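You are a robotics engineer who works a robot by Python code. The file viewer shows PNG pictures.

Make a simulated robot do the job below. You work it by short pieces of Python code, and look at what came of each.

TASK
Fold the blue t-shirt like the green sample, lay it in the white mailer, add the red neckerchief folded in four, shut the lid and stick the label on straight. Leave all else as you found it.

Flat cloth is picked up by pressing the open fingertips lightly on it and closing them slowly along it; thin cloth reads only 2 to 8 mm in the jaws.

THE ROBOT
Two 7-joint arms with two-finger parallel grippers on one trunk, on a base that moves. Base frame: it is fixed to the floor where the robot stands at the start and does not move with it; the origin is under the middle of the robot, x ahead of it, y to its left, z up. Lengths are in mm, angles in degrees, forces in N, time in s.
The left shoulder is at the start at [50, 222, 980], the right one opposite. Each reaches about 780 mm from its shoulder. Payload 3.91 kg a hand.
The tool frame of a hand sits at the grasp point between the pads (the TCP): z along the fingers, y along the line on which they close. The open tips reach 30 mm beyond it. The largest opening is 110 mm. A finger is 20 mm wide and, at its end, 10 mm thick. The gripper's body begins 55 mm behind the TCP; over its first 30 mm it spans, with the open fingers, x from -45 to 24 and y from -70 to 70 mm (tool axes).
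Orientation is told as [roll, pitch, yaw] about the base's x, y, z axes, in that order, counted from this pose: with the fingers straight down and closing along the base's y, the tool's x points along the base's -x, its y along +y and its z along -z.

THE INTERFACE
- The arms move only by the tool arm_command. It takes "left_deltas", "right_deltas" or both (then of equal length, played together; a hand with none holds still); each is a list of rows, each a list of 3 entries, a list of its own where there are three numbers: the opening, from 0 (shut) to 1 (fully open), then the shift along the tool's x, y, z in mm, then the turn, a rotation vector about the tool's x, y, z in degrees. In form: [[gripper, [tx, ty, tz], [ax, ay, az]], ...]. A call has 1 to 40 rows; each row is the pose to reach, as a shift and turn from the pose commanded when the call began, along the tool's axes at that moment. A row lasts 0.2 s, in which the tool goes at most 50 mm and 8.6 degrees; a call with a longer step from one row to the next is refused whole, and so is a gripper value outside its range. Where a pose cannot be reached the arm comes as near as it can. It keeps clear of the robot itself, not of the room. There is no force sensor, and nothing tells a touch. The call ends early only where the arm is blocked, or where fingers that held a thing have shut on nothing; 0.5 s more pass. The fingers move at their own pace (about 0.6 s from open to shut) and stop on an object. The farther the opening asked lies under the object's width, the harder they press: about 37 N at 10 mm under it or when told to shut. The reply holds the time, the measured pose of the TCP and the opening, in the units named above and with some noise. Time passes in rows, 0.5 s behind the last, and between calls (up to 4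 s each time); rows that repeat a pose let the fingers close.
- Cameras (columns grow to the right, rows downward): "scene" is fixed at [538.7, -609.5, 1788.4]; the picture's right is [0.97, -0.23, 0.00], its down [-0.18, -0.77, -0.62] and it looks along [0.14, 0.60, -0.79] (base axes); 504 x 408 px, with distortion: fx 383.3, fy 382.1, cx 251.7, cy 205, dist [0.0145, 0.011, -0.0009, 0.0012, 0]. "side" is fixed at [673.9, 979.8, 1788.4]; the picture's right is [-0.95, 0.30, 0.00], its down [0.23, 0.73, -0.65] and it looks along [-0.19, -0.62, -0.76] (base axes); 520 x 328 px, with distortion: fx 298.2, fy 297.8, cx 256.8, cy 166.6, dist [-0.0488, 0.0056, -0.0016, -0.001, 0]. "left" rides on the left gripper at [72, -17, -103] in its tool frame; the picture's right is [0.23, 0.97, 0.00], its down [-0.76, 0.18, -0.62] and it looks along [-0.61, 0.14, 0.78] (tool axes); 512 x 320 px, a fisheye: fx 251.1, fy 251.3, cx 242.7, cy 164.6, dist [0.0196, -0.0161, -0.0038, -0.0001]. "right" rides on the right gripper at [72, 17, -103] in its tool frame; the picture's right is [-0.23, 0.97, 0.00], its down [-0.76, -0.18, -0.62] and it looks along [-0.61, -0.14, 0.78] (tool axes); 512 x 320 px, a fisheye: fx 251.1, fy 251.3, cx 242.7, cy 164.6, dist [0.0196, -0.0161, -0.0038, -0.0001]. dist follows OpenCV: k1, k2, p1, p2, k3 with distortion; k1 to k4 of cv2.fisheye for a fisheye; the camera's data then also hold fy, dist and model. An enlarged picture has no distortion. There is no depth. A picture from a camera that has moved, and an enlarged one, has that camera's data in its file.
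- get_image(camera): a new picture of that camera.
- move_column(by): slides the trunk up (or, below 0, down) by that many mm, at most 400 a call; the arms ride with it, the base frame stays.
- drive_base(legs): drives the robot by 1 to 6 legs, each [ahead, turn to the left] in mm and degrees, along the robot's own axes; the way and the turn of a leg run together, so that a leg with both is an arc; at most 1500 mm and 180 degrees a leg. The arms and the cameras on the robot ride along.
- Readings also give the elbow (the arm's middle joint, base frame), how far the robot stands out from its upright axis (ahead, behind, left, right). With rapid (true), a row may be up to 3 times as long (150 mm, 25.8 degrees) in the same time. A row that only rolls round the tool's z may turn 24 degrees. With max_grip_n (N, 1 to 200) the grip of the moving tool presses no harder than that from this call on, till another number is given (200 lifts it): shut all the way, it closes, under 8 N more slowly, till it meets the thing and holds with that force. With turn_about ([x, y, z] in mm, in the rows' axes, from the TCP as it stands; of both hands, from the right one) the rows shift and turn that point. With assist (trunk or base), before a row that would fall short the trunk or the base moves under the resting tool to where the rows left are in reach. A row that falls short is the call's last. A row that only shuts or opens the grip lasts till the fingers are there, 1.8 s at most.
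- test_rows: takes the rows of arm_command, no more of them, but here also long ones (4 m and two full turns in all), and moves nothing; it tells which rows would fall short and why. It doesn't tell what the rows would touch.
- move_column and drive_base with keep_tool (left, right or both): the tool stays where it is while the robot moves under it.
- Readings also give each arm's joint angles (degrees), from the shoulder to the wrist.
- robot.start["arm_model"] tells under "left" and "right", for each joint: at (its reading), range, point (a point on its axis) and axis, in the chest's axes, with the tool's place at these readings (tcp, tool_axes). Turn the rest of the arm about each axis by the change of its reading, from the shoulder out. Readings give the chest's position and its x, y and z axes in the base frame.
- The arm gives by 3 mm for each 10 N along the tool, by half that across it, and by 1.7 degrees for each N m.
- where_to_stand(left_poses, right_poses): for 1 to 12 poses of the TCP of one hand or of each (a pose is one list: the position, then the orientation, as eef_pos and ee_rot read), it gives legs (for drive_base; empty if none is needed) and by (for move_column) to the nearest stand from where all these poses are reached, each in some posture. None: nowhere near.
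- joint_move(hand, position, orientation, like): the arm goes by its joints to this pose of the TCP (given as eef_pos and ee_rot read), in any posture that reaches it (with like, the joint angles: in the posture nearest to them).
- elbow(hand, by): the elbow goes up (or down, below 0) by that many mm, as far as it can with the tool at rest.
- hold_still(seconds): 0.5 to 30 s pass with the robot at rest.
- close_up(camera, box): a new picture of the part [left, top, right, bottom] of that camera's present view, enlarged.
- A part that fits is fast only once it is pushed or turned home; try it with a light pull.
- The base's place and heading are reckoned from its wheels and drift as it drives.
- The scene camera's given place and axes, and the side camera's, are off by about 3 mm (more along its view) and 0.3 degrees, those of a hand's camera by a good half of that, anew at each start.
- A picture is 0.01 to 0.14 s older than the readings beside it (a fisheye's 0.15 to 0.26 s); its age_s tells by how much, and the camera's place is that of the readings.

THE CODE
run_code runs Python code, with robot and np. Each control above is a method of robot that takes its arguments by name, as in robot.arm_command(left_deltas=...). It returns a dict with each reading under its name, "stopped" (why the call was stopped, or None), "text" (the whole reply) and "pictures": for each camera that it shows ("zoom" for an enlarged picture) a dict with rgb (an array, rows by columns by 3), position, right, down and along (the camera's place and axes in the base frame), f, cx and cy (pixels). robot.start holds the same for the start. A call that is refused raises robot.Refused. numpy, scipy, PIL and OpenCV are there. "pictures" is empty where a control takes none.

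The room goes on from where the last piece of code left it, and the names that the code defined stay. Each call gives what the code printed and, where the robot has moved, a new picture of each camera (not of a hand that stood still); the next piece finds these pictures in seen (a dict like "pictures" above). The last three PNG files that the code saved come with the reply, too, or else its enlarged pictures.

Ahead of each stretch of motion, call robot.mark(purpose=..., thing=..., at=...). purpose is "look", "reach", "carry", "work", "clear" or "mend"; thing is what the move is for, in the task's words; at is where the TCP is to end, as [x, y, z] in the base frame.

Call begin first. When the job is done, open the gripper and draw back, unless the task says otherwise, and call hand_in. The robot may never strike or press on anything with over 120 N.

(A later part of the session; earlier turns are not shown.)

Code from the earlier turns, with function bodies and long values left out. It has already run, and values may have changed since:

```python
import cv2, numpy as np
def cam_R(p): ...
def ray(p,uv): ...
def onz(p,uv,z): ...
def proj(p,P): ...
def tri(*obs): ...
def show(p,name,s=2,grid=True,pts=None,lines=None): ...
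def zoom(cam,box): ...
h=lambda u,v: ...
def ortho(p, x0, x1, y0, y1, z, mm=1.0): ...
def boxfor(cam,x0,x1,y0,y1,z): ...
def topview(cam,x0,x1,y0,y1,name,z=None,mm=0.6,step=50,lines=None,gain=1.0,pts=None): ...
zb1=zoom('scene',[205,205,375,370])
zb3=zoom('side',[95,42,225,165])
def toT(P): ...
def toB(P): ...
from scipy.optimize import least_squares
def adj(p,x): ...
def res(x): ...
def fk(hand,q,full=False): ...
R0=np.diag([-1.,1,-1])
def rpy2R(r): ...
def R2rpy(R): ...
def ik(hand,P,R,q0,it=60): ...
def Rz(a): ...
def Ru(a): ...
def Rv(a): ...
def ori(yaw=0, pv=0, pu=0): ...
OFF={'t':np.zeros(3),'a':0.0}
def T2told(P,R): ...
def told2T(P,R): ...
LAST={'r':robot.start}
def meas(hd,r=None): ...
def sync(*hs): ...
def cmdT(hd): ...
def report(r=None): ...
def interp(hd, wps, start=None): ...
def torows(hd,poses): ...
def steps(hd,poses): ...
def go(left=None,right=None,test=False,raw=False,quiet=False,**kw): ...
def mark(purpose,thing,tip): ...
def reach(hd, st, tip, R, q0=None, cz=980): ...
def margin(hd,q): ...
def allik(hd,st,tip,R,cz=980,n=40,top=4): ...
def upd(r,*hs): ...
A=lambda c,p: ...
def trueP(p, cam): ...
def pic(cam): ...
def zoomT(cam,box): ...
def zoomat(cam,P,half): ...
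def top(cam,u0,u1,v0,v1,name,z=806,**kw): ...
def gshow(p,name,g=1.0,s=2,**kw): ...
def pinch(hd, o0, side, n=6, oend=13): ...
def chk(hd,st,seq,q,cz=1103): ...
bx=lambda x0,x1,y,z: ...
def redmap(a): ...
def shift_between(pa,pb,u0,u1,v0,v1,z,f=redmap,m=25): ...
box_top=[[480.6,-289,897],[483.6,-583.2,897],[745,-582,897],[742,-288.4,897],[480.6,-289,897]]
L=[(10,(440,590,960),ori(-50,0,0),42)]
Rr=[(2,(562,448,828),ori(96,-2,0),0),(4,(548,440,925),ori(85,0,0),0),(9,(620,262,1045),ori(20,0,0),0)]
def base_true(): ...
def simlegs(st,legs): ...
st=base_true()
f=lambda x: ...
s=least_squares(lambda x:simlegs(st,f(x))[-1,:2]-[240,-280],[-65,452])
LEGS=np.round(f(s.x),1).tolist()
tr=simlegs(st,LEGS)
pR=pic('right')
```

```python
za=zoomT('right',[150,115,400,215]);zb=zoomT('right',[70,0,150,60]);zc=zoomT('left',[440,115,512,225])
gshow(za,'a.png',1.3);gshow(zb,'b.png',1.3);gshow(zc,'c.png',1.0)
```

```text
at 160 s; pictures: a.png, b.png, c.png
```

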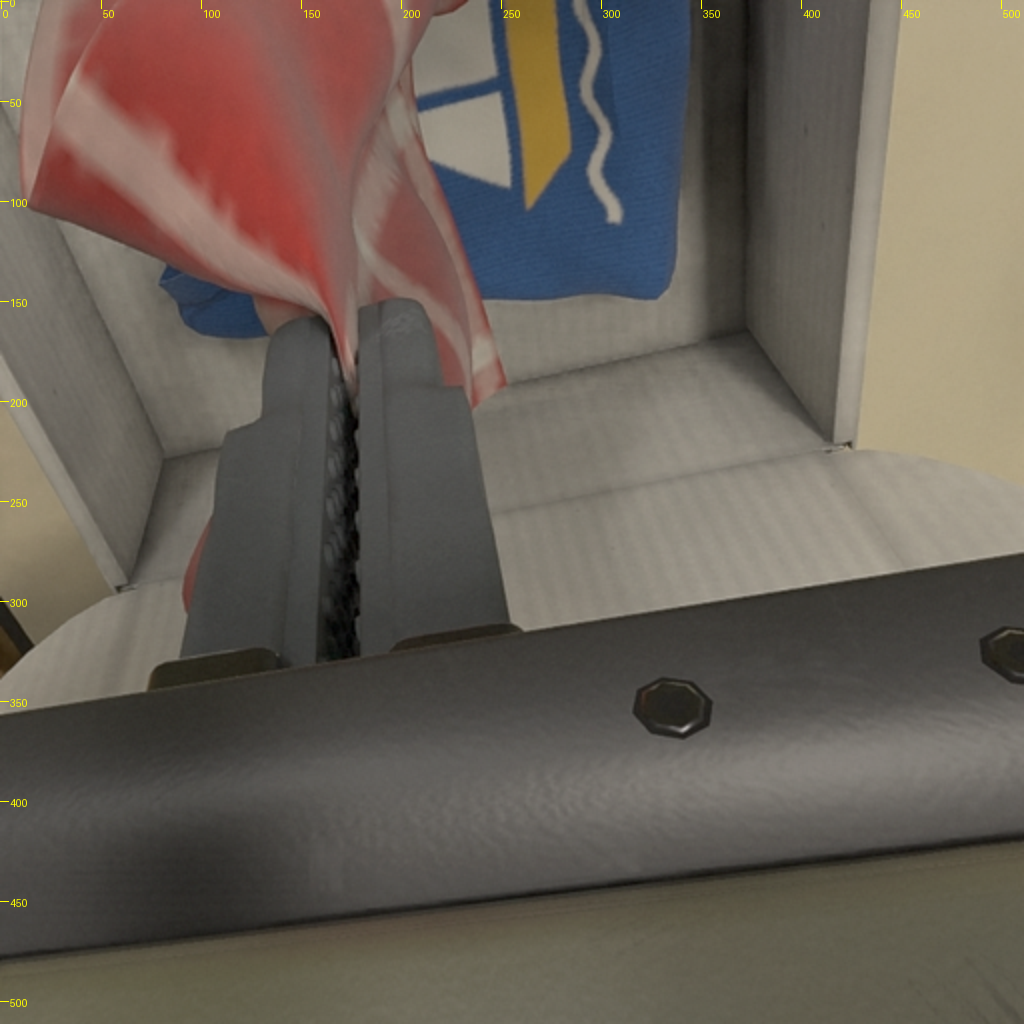

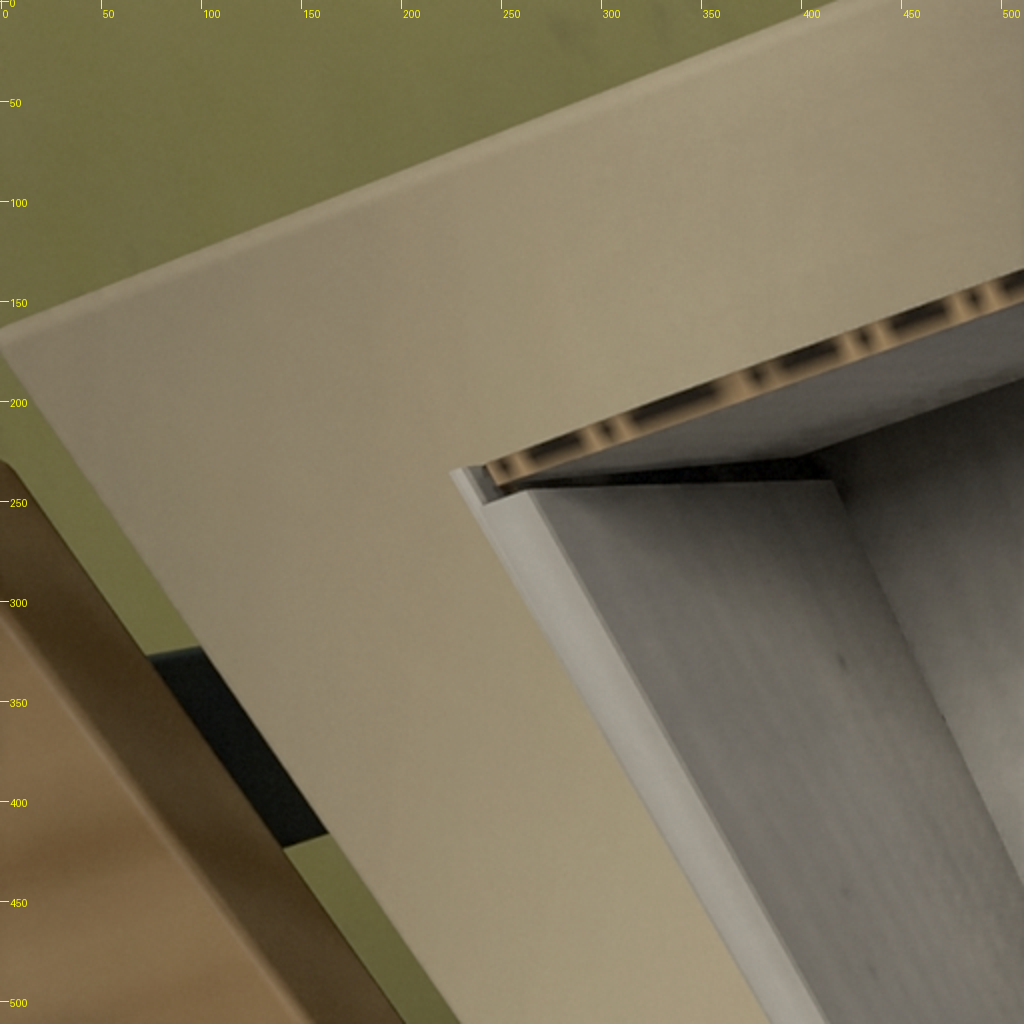

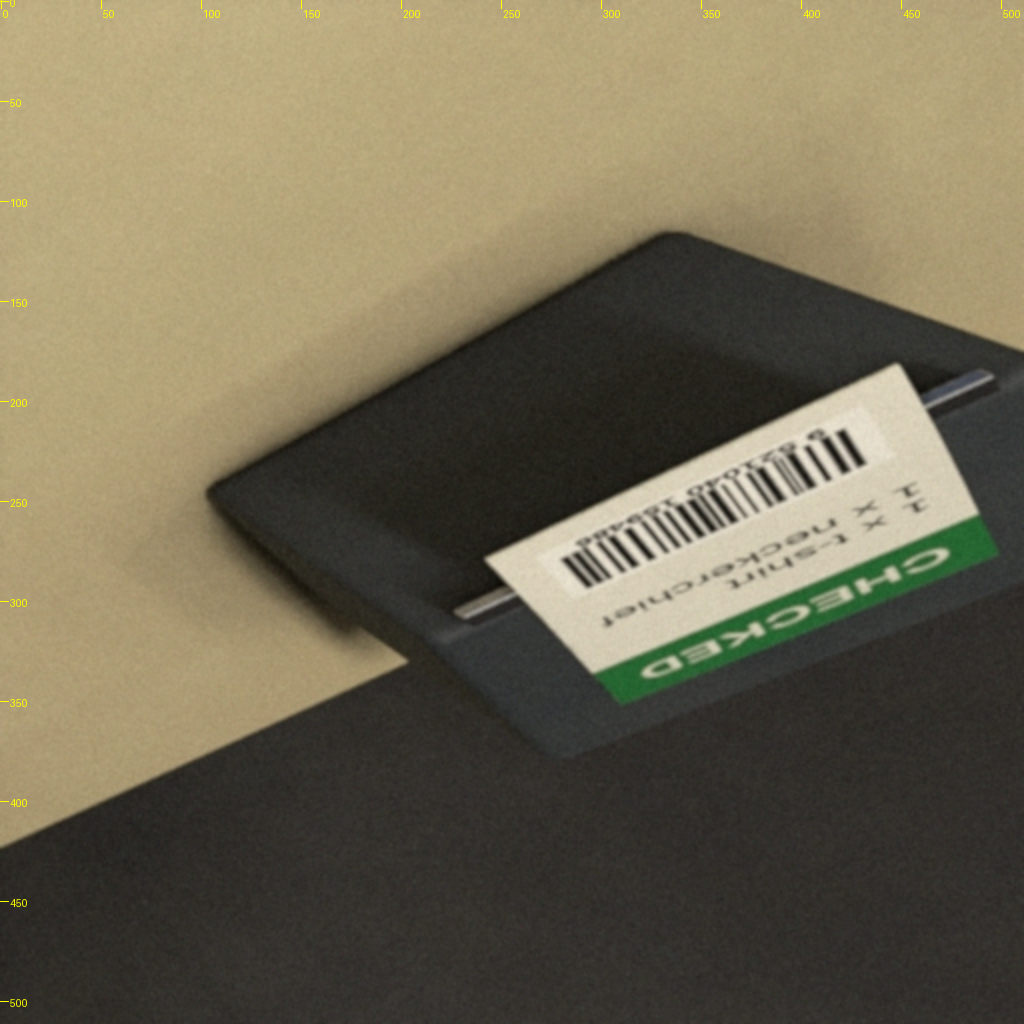

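```python
for z in(894,897):
    print(z,'BLo,BLi,BRo,BRi',onz(za,[h(857,448),h(834,440),h(114,592),h(130,584)],z),'FRo,FRi',onz(zb,[h(450,470),h(527,490)],z))
print('floor',onz(za,[h(748,330),h(163,459)],804),onz(zb,[h(832,480)],804))
print('table corner',onz(zb,[h(2,345),h(860,10)],801))
for z in(873,876): print('label',onz(zc,[h(899,363),h(484,557),h(620,704),h(999,553)],z))
ca=trueP(zb1,'scene');sa=trueP(zb3,'side')
print('fixed BRo',onz(ca,[h(872,411)],897),'FRo',onz(ca,[h(474,720)],897),'BLo',onz(ca,[h(497,38)],897),onz(sa,[h(524,547)],897))
```

```text
894 BLo,BLi,BRo,BRi [[ 777.9 -271.9  894. ]
 [ 772.2 -280.8  894. ]
 [ 787.  -574.   894. ]
 [ 784.1 -565.6  894. ]] FRo,FRi [[ 518.9 -582.1  894. ]
 [ 523.1 -573.5  894. ]]
897 BLo,BLi,BRo,BRi [[ 775.4 -273.4  897. ]
 [ 769.8 -282.2  897. ]
 [ 784.4 -572.3  897. ]
 [ 781.6 -564.   897. ]] FRo,FRi [[ 519.2 -580.3  897. ]
 [ 523.3 -571.8  897. ]]
floor [[ 772.9 -282.7  804. ]
 [ 782.8 -566.   804. ]] [[ 526.5 -570.7  804. ]]
table corner [[ 478.7 -700.4  801. ]
 [ 473.6 -536.   801. ]]
label [[ 996.   149.   873. ]
 [ 996.1   71.1  873. ]
 [1116.8   73.5  873. ]
 [1115.3  151.8  873. ]]
label [[ 989.5  147.1  876. ]
 [ 989.6   70.2  876. ]
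 [1108.6   72.5  876. ]
 [1107.2  149.7  876. ]]
fixed BRo [[ 744.6 -584.4  897. ]] FRo [[ 482.4 -584.7  897. ]] BLo [[ 742.1 -286.1  897. ]] [[ 743.5 -287.9  897. ]]
at 160 s; pictures: none, as the robot has not moved
```

```python
def refit(seen_,true_):
    a=np.array(seen_,float)[:,:2];b=np.array(true_,float)[:,:2]
    s=least_squares(lambda x:((b@Rz(x[0])[:2,:2].T+x[1:])-a).ravel(),[0,0,0]);x=s.x
    print('fit',x,'res',s.fun.round(1))
    A_=Rz(OFF['a']);OFF['t']=A_@np.r_[x[1:],0]+OFF['t'];OFF['a']+=x[0]
refit([(775.4,-273.4),(784.4,-572.3),(519.2,-580.3),(989.5,147.1),(989.6,70.2)],[(743,-287),(744.6,-584.6),(482,-584.7),(966.4,122.2),(966,46.6)])
print(OFF,base_true());report()
pR=pic('right');ps_=zoomat('side',[605,-436,950],35);pc_=zoomat('scene',[605,-436,920],85)
show(pR,'a.png',lines=[box_top])
print('upper near',tri((pR,h(566,35)),(ps_,h(703,328)),(pc_,h(346,400))))
print('upper far',tri((pR,h(562,265)),(ps_,h(458,418))))
print('lower near',tri((pR,h(390,15)),(pc_,h(402,542))))
print('top near',tri((pR,h(312,172)),(ps_,h(570,52)),(pc_,h(472,398))))
```

```text
fit [ 1.6 24.5 -5.7] res [-0.4  1.1  0.4  2.6  3.1  3.3 -2.4 -4.2 -0.8 -2.9]
{'t': array([31.9, -1.5,  0. ]), 'a': np.float64(0.8707651839964681)} [ 222.8 -279.    -1.6]
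left T [531.6 -67.9 989.5] tip [531.5 -68.  959.5] err [0. 0. 0.] 0.0 w 41.0 q [103.  65. -86. 134. 105. -98.   1.] elb [ 454.  202. 1137.]
right T [ 580.6 -439.1 1075. ] tip [ 580.6 -439.  1045. ] err [0. 0. 0.] 0.0 w 2.9 q [124.  43. -98. 113. 119. -95.  68.] elb [ 498. -692. 1232.]
t 159.4 stopped None base [ 258.9 -277.1] -0.7 chest z 1104.4
upper near (array([ 534.6, -391.2,  943.1]), [3.0, 0.3, 3.2])
upper far (array([ 658.7, -415.1,  938.4]), [1.4, 1.4])
lower near (array([ 509.4, -467. ,  935.3]), [0.6, 0.6])
top near (array([ 538.5, -473.8, 1059.2]), [2.2, 4.3, 2.3])
at 160 s; pictures: a.png
```

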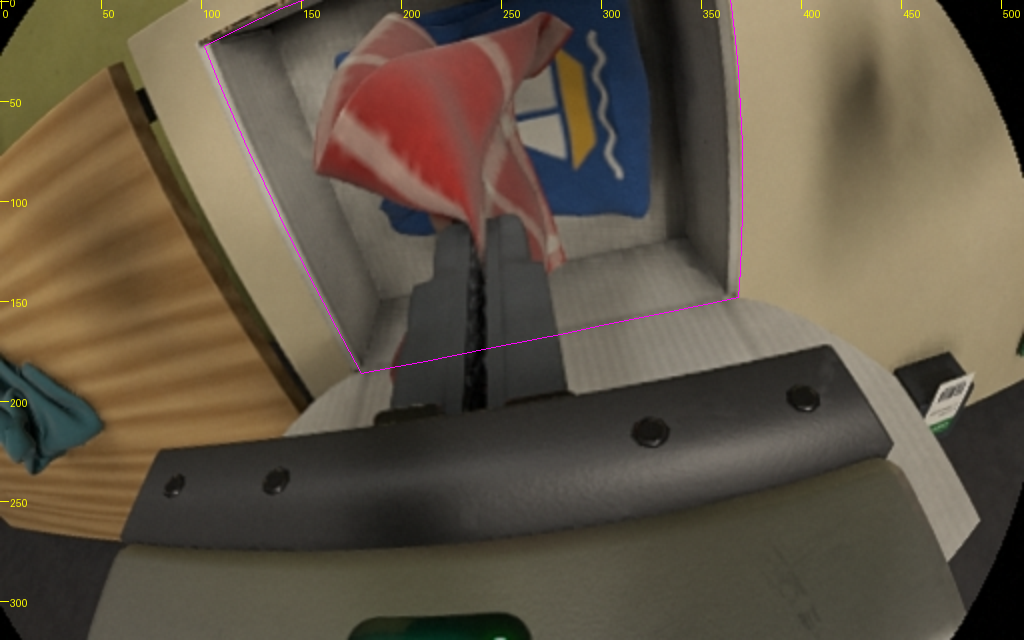

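```python
mark('carry','red neckerchief',(610,-470,843))
Rr=[(5,(608,-378,985),ori(0,0,34),0),(3,(610,-384,940),ori(0,0,42),0),(3,(610,-418,908),ori(0,0,42),0)]
rest=[(3,(610,-450,872),ori(0,0,28),0),(3,(610,-472,844),ori(0,0,9),0)]
go(right=Rr+rest,test=True)
r=go(right=Rr)
gshow(zoomat('right',[610,-390,860],130),'a.png',1.3);gshow(zoomat('side',[605,-420,870],30),'b.png',1.4);gshow(zoomat('scene',[605,-400,860],60),'c.png',1.4)
```

```text
{'right': (np.float64(21.2), np.float64(6.8))} 17
every row is in reach
left T [531.4 -67.8 989.6] tip [531.4 -67.8 959.6] err [-0.1  0.2  0.1] 0.0 w 41.0 q [103.  65. -86. 134. 105. -98.   1.] elb [ 454.  202. 1136.]
right T [ 609.9 -438.1  930.4] tip [ 609.9 -418.1  908.1] err [-0.1 -0.1  0.1] 0.1 w 2.9 q [ 91.  64. -97. 115. 120. -55.  37.] elb [ 450. -763. 1102.]
t 163.0 stopped None base [ 258.9 -277.1] -0.7 chest z 1103.1
at 163 s; pictures: scene, right, side, a.png, b.png, c.png
```

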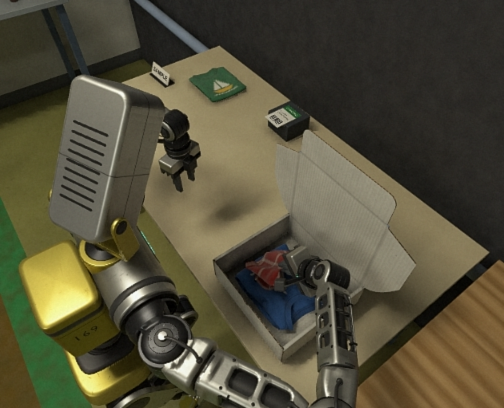

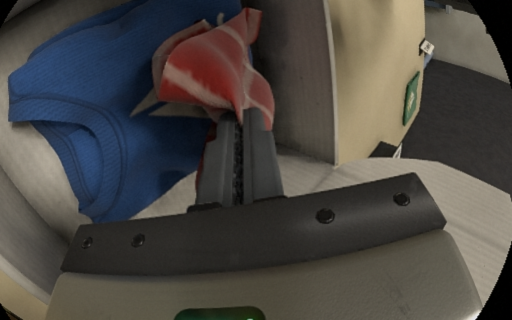

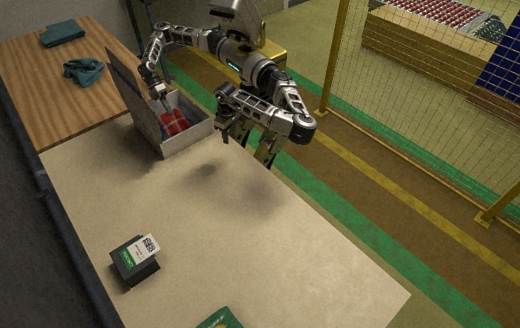

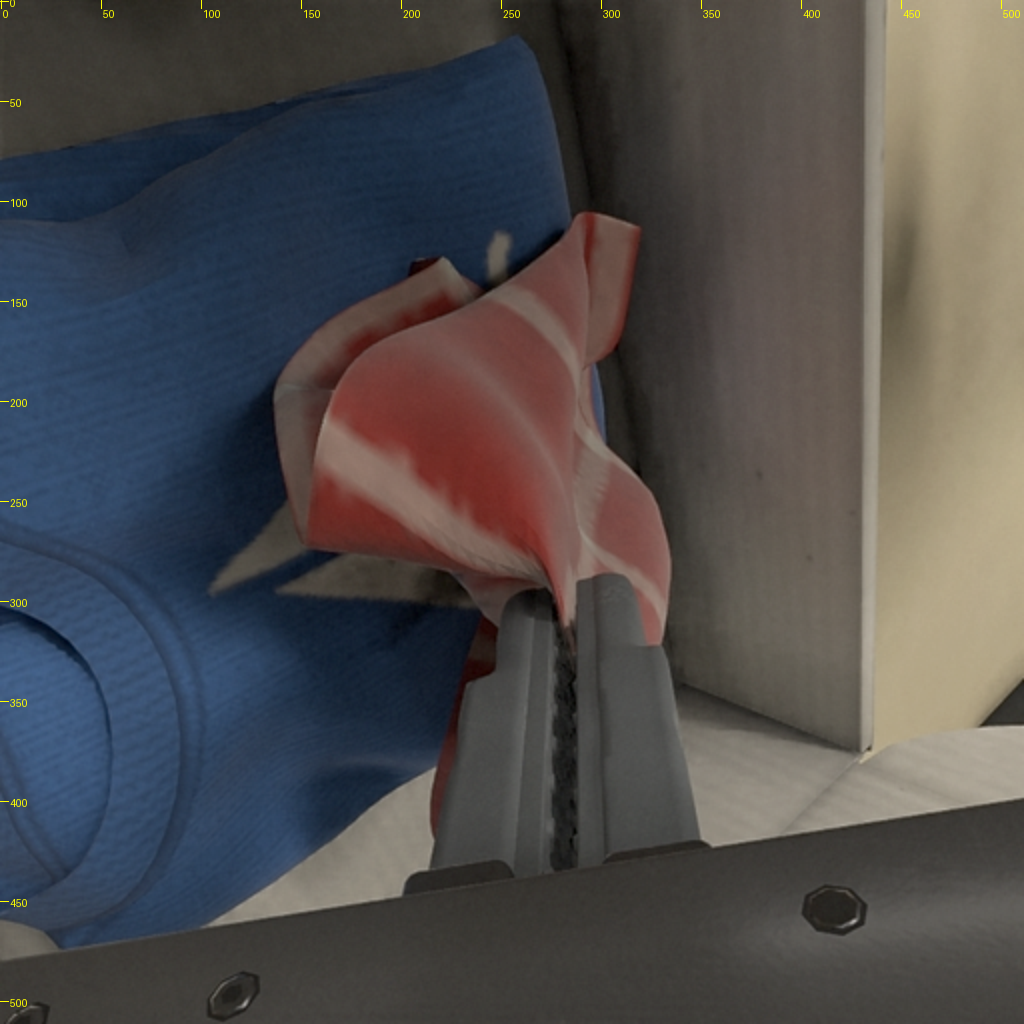

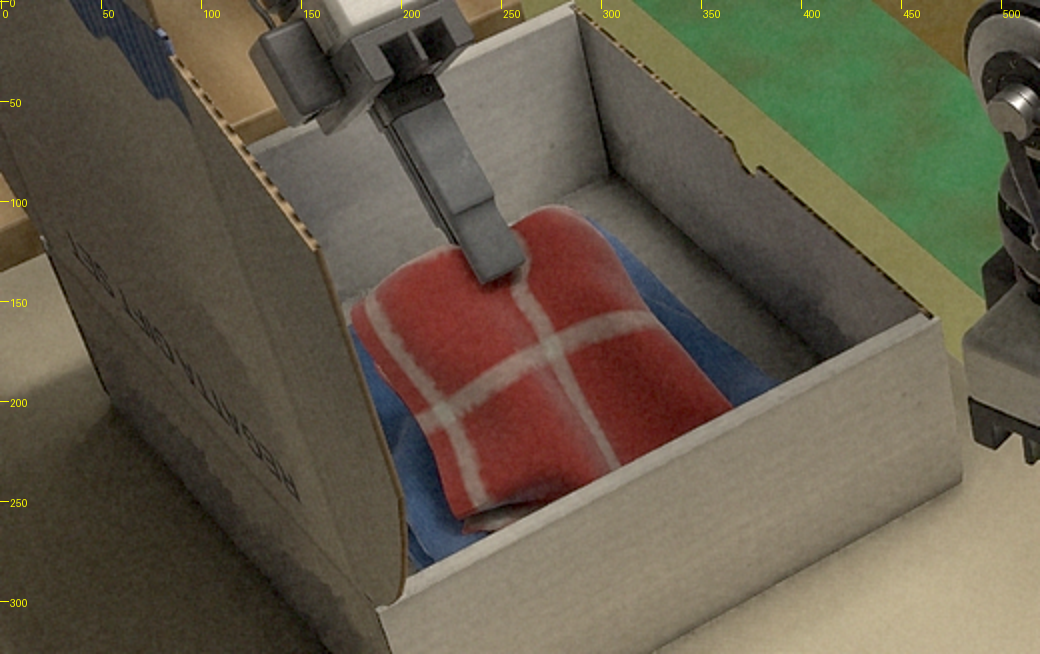

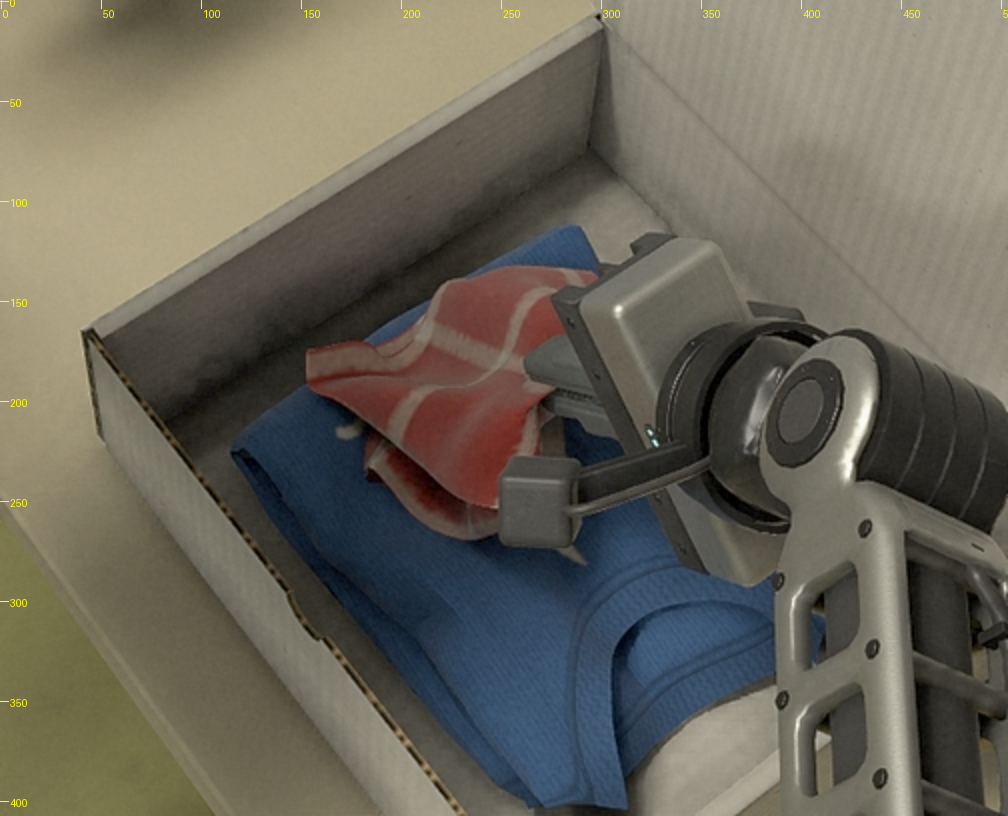

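```python
r=go(right=[(3,(610,-452,876),ori(0,0,28),0),(4,(610,-476,846),ori(0,0,10),0)])
gshow(zoomat('right',[610,-450,835],130),'a.png',1.3);gshow(zoomat('side',[605,-440,850],30),'b.png',1.4);gshow(zoomat('scene',[605,-430,840],60),'c.png',1.4)
```

```text
left T [531.4 -67.8 989.6] tip [531.4 -67.8 959.6] err [-0.1  0.2  0.1] 0.1 w 41.0 q [102.  65. -86. 135. 104. -97.   1.] elb [ 454.  202. 1140.]
right T [ 610.1 -481.7  876.1] tip [ 610.2 -476.6  846.5] err [ 0.1 -0.5  0.6] 0.4 w 2.9 q [  96.   56. -106.  116.   93.  -70.   57.] elb [ 487. -738. 1122.]
t 164.9 stopped None base [ 258.9 -277.1] -0.7 chest z 1107.9
at 165 s; pictures: scene, right, side, a.png, b.png, c.png
```

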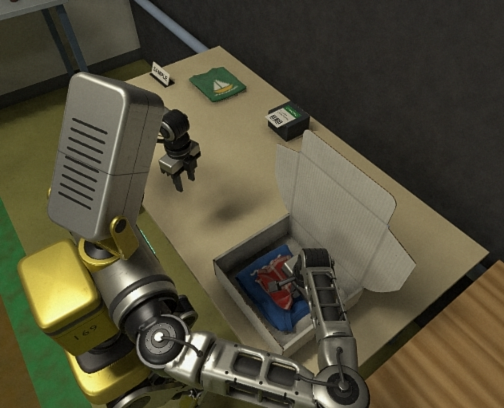

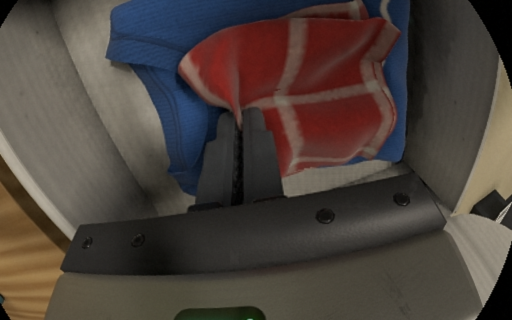

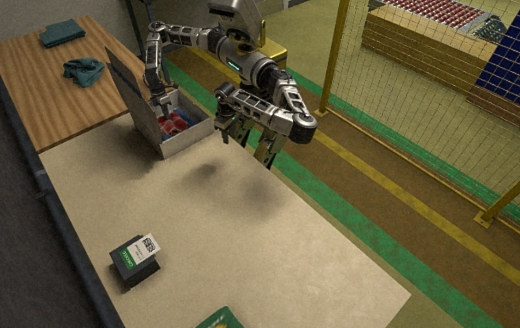

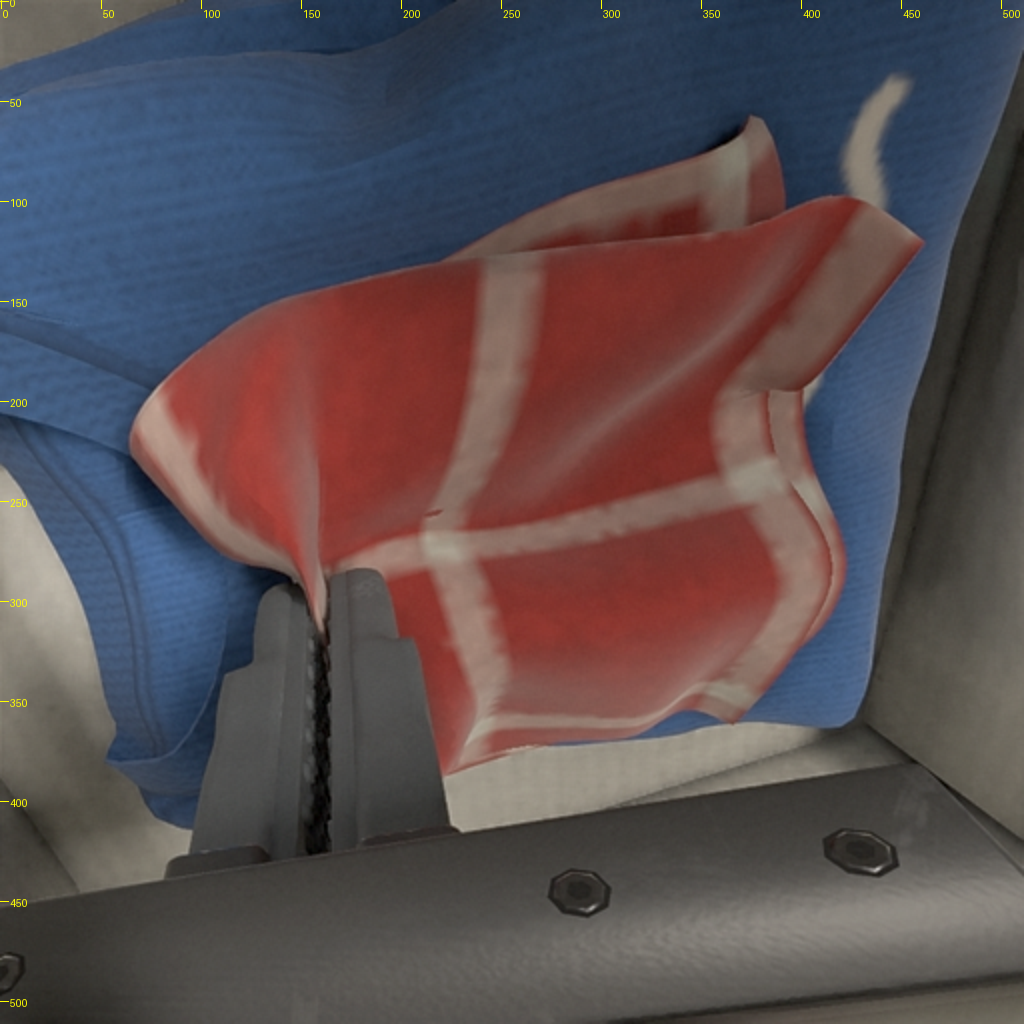

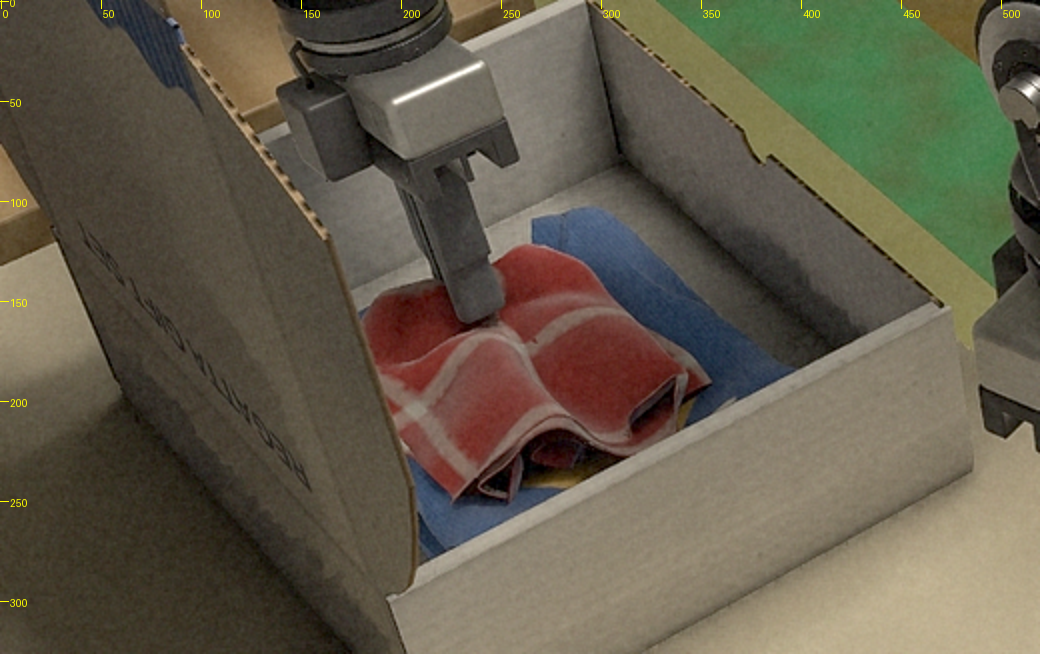

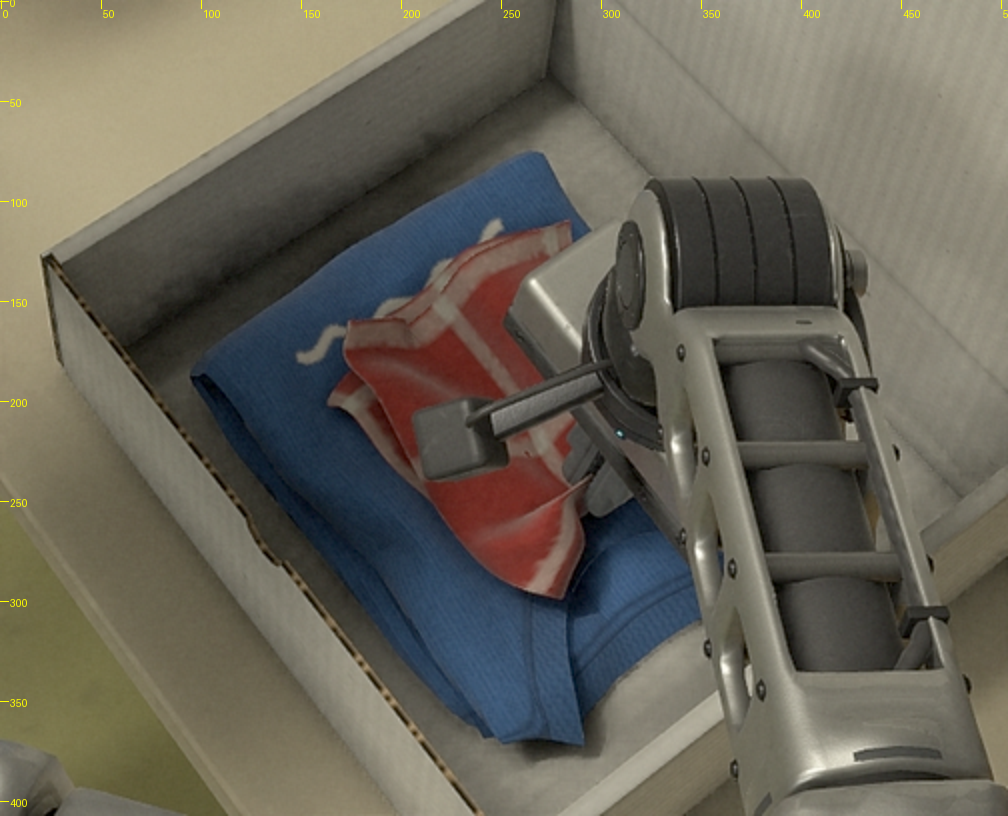

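```python
mark('clear','red neckerchief',(605,-460,940))
r=go(right=[(3,(610,-484,851),ori(0,0,-8),50),(4,(606,-462,940),ori(0,0,-4),50)])
gshow(zoomat('right',[610,-430,835],110),'a.png',1.3);gshow(zoomat('side',[605,-440,850],24),'b.png',1.4);gshow(zoomat('scene',[605,-430,840],55),'c.png',1.4)
```

```text
left T [531.5 -67.9 989.5] tip [531.4 -67.9 959.5] err [-0.1  0.   0. ] 0.1 w 41.0 q [102.  65. -86. 134. 105. -97.   1.] elb [ 454.  202. 1137.]
right T [ 605.9 -460.5  969.9] tip [ 605.9 -462.6  940. ] err [-0.1 -0.6 -0. ] 0.1 w 49.9 q [ 111.   44. -104.  115.  102.  -88.   67.] elb [ 518. -698. 1181.]
t 166.8 stopped None base [ 258.9 -277.1] -0.7 chest z 1104.7
at 167 s; pictures: scene, right, side, a.png, b.png, c.png
```

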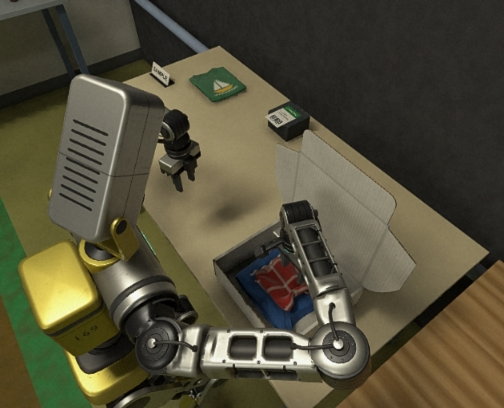

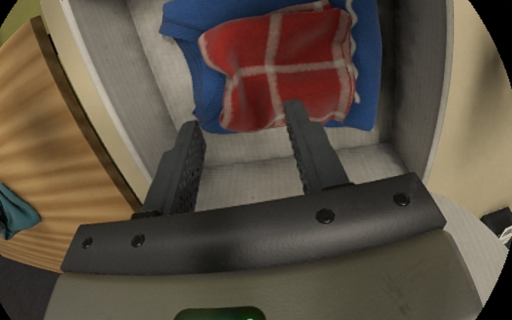

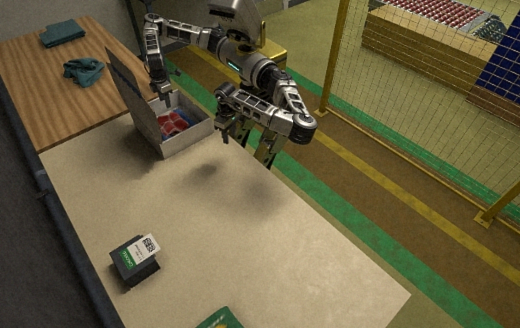

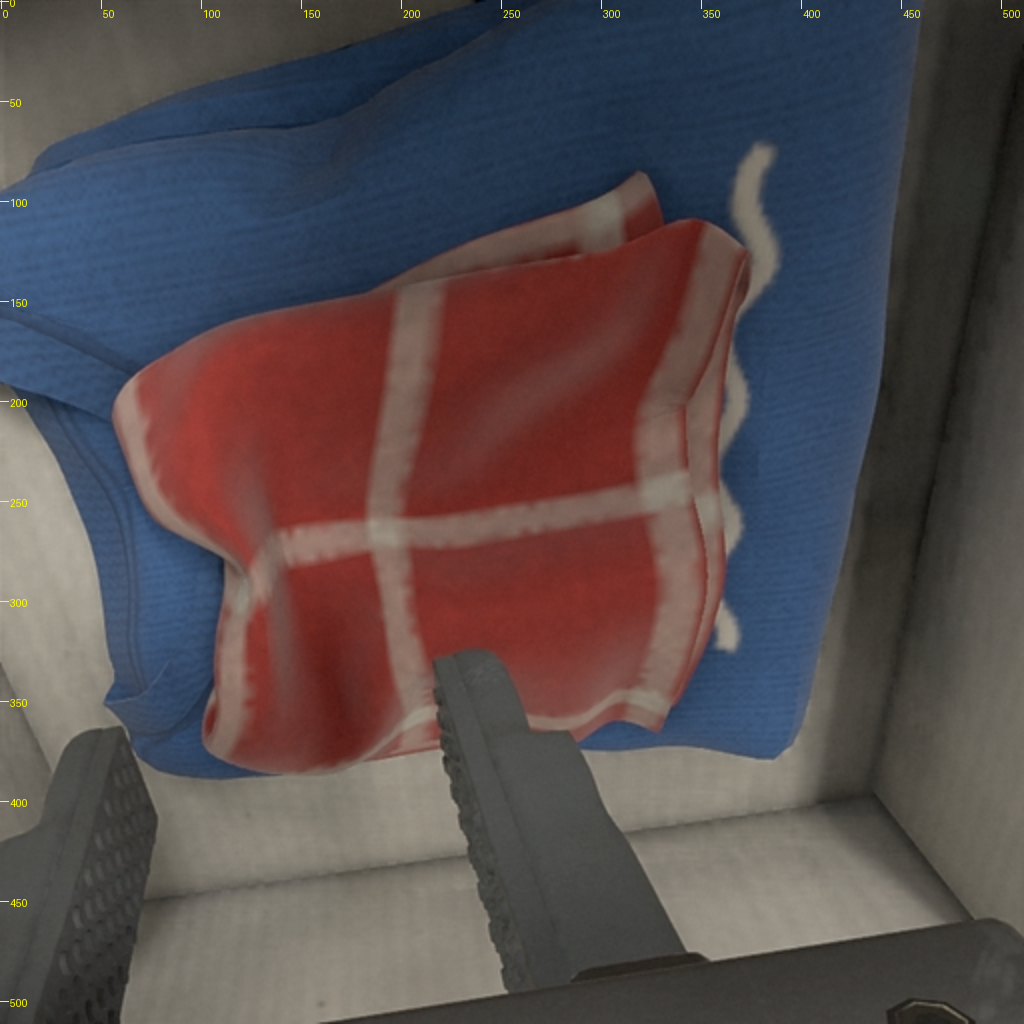

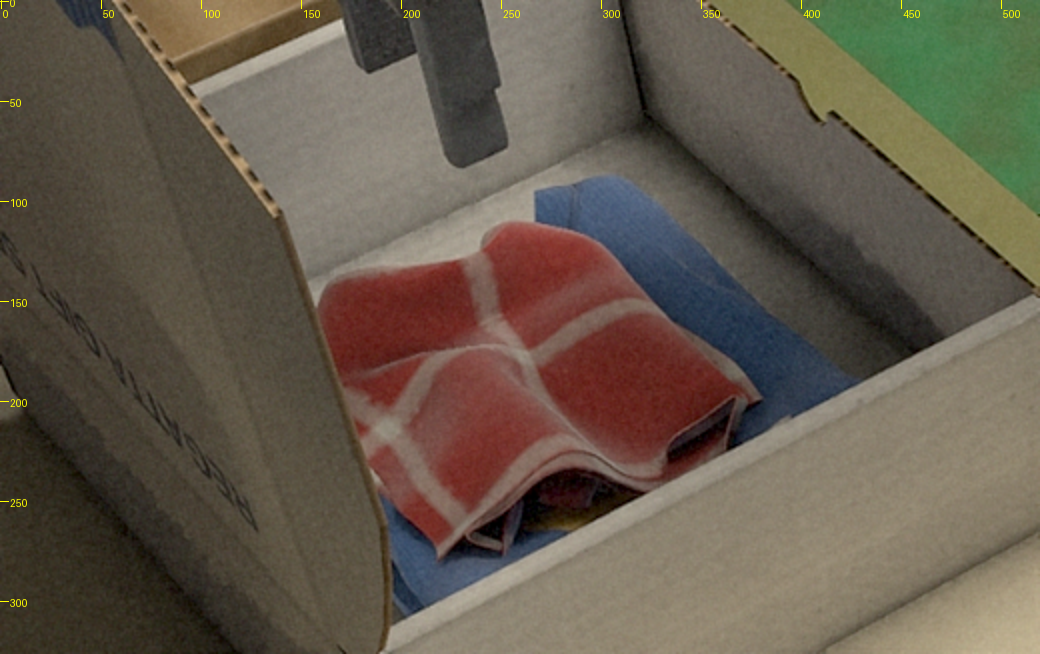

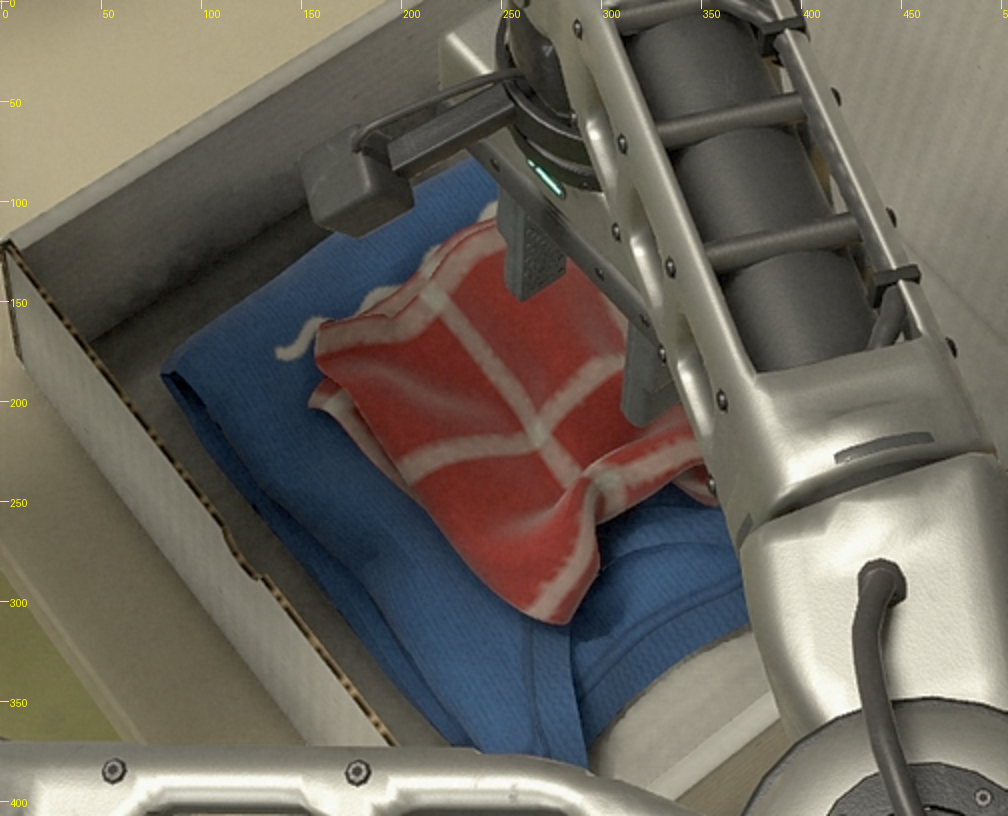

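```python
pa=zoomat('right',[610,-430,835],110);pb=zoomat('side',[605,-440,850],24);pc=zoomat('scene',[605,-430,840],55)
for n,o in{'centre':[(pa,h(385,532)),(pc,h(540,438))],'edge mid':[(pa,h(665,492)),(pc,h(432,298))],'fold mid':[(pa,h(245,590)),(pc,h(608,485))],
 'far corner':[(pa,h(658,732)),(pb,h(440,560))],'near corner':[(pa,h(748,255)),(pc,h(322,325))],'near fold corner':[(pa,h(114,408)),(pc,h(565,624))],'low near':[(pa,h(640,172)),(pc,h(308,403))],'far cross':[(pa,h(418,715)),(pb,h(385,432))]}.items(): print(n,*tri(*o))
d=ray(pb,h(565,452))[0];o=pb['position'];print([(o+d*(v-o[1])/d[1]).round() for v in(-370,-360)])
top('right',500,740,-560,-320,'a.png',z=845,mm=0.27,step=20,gain=1.4)
gshow(zoomat('side',[635,-385,845],12),'b.png',1.9)
```

```text
centre [ 606.9 -444.8  843.5] [0.6, 0.6]
edge mid [ 606.5 -381.6  856.3] [0.1, 0.1]
fold mid [ 607.7 -479.4  862. ] [0.8, 0.8]
far corner [ 680.9 -376.   836.2] [0.5, 0.5]
near corner [ 563.8 -370.6  865.5] [0.1, 0.1]
near fold corner [ 567.8 -503.6  841.7] [2.6, 2.6]
low near [ 548.1 -384.4  843.7] [0.7, 0.7]
far cross [ 663.2 -444.3  836.1] [0.7, 0.7]
[array([ 630., -370.,  860.]), array([ 634., -360.,  869.])]
at 167 s; pictures: a.png, b.png
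```

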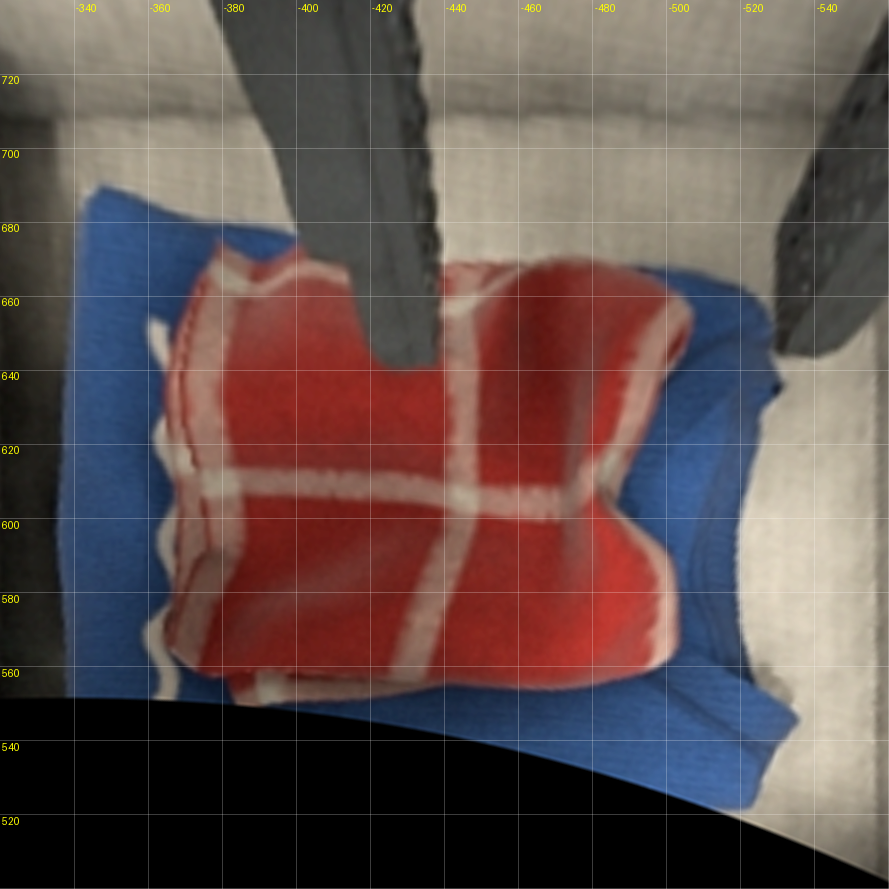

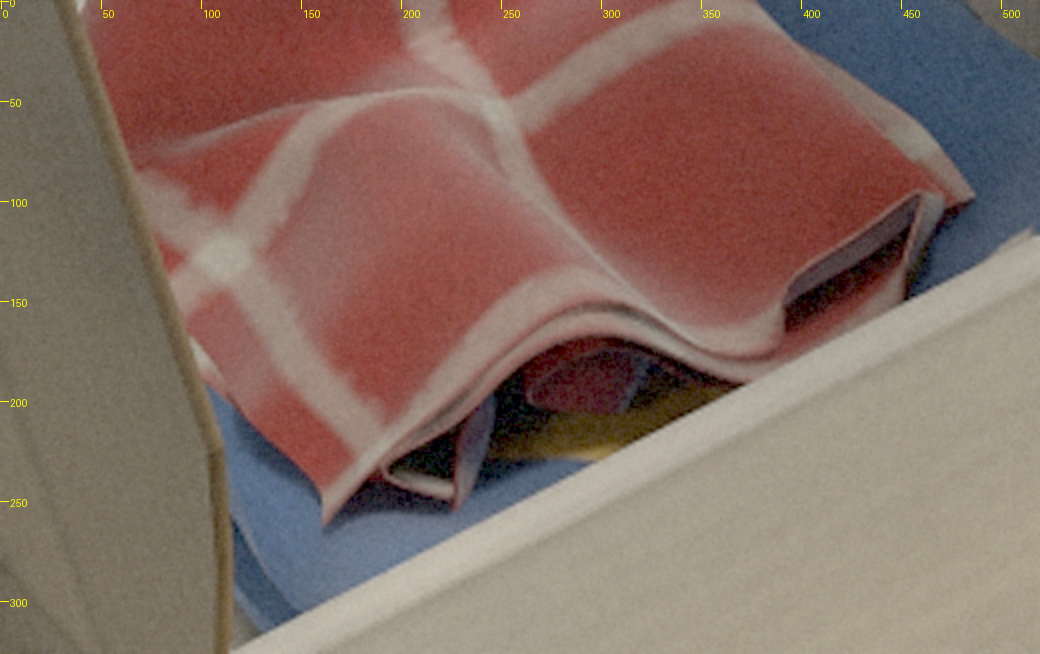

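```python
mark('mend','red neckerchief',(609,-478,837))
r=go(right=[(4,(609,-478,855),ori(0),36),(2,(609,-478,837),None,36)])
gshow(zoomat('right',[609,-478,845],90),'a.png',1.4)
r=go(right=[(2,(609,-476,838),None,18),(1,(609,-475,839),None,0)])
gshow(zoomat('right',[609,-478,845],90),'b.png',1.4)
```

```text
left T [531.4 -67.9 989.5] tip [531.4 -67.9 959.5] err [-0.2  0.1  0. ] 0.0 w 41.0 q [102.  65. -86. 134. 105. -97.   1.] elb [ 454.  202. 1138.]
right T [ 609.1 -478.3  866.6] tip [ 609.  -478.4  836.6] err [ 0.1 -0.3 -0.4] 0.3 w 36.3 q [  98.   48. -110.  115.   89.  -76.   64.] elb [ 514. -714. 1130.]
t 168.5 stopped None base [ 258.9 -277.1] -0.7 chest z 1106.4
left T [531.4 -67.8 989.6] tip [531.4 -67.8 959.6] err [-0.1  0.2  0.1] 0.1 w 41.0 q [102.  65. -86. 134. 105. -97.   1.] elb [ 454.  202. 1139.]
right T [ 608.8 -474.9  869.1] tip [ 608.9 -474.9  839.1] err [-0.2  0.1  0.1] 0.2 w 3.0 q [  98.   48. -110.  116.   89.  -76.   65.] elb [ 515. -713. 1131.]
t 169.6 stopped None base [ 258.9 -277.1] -0.7 chest z 1106.4
at 170 s; pictures: scene, right, side, a.png, b.png
```

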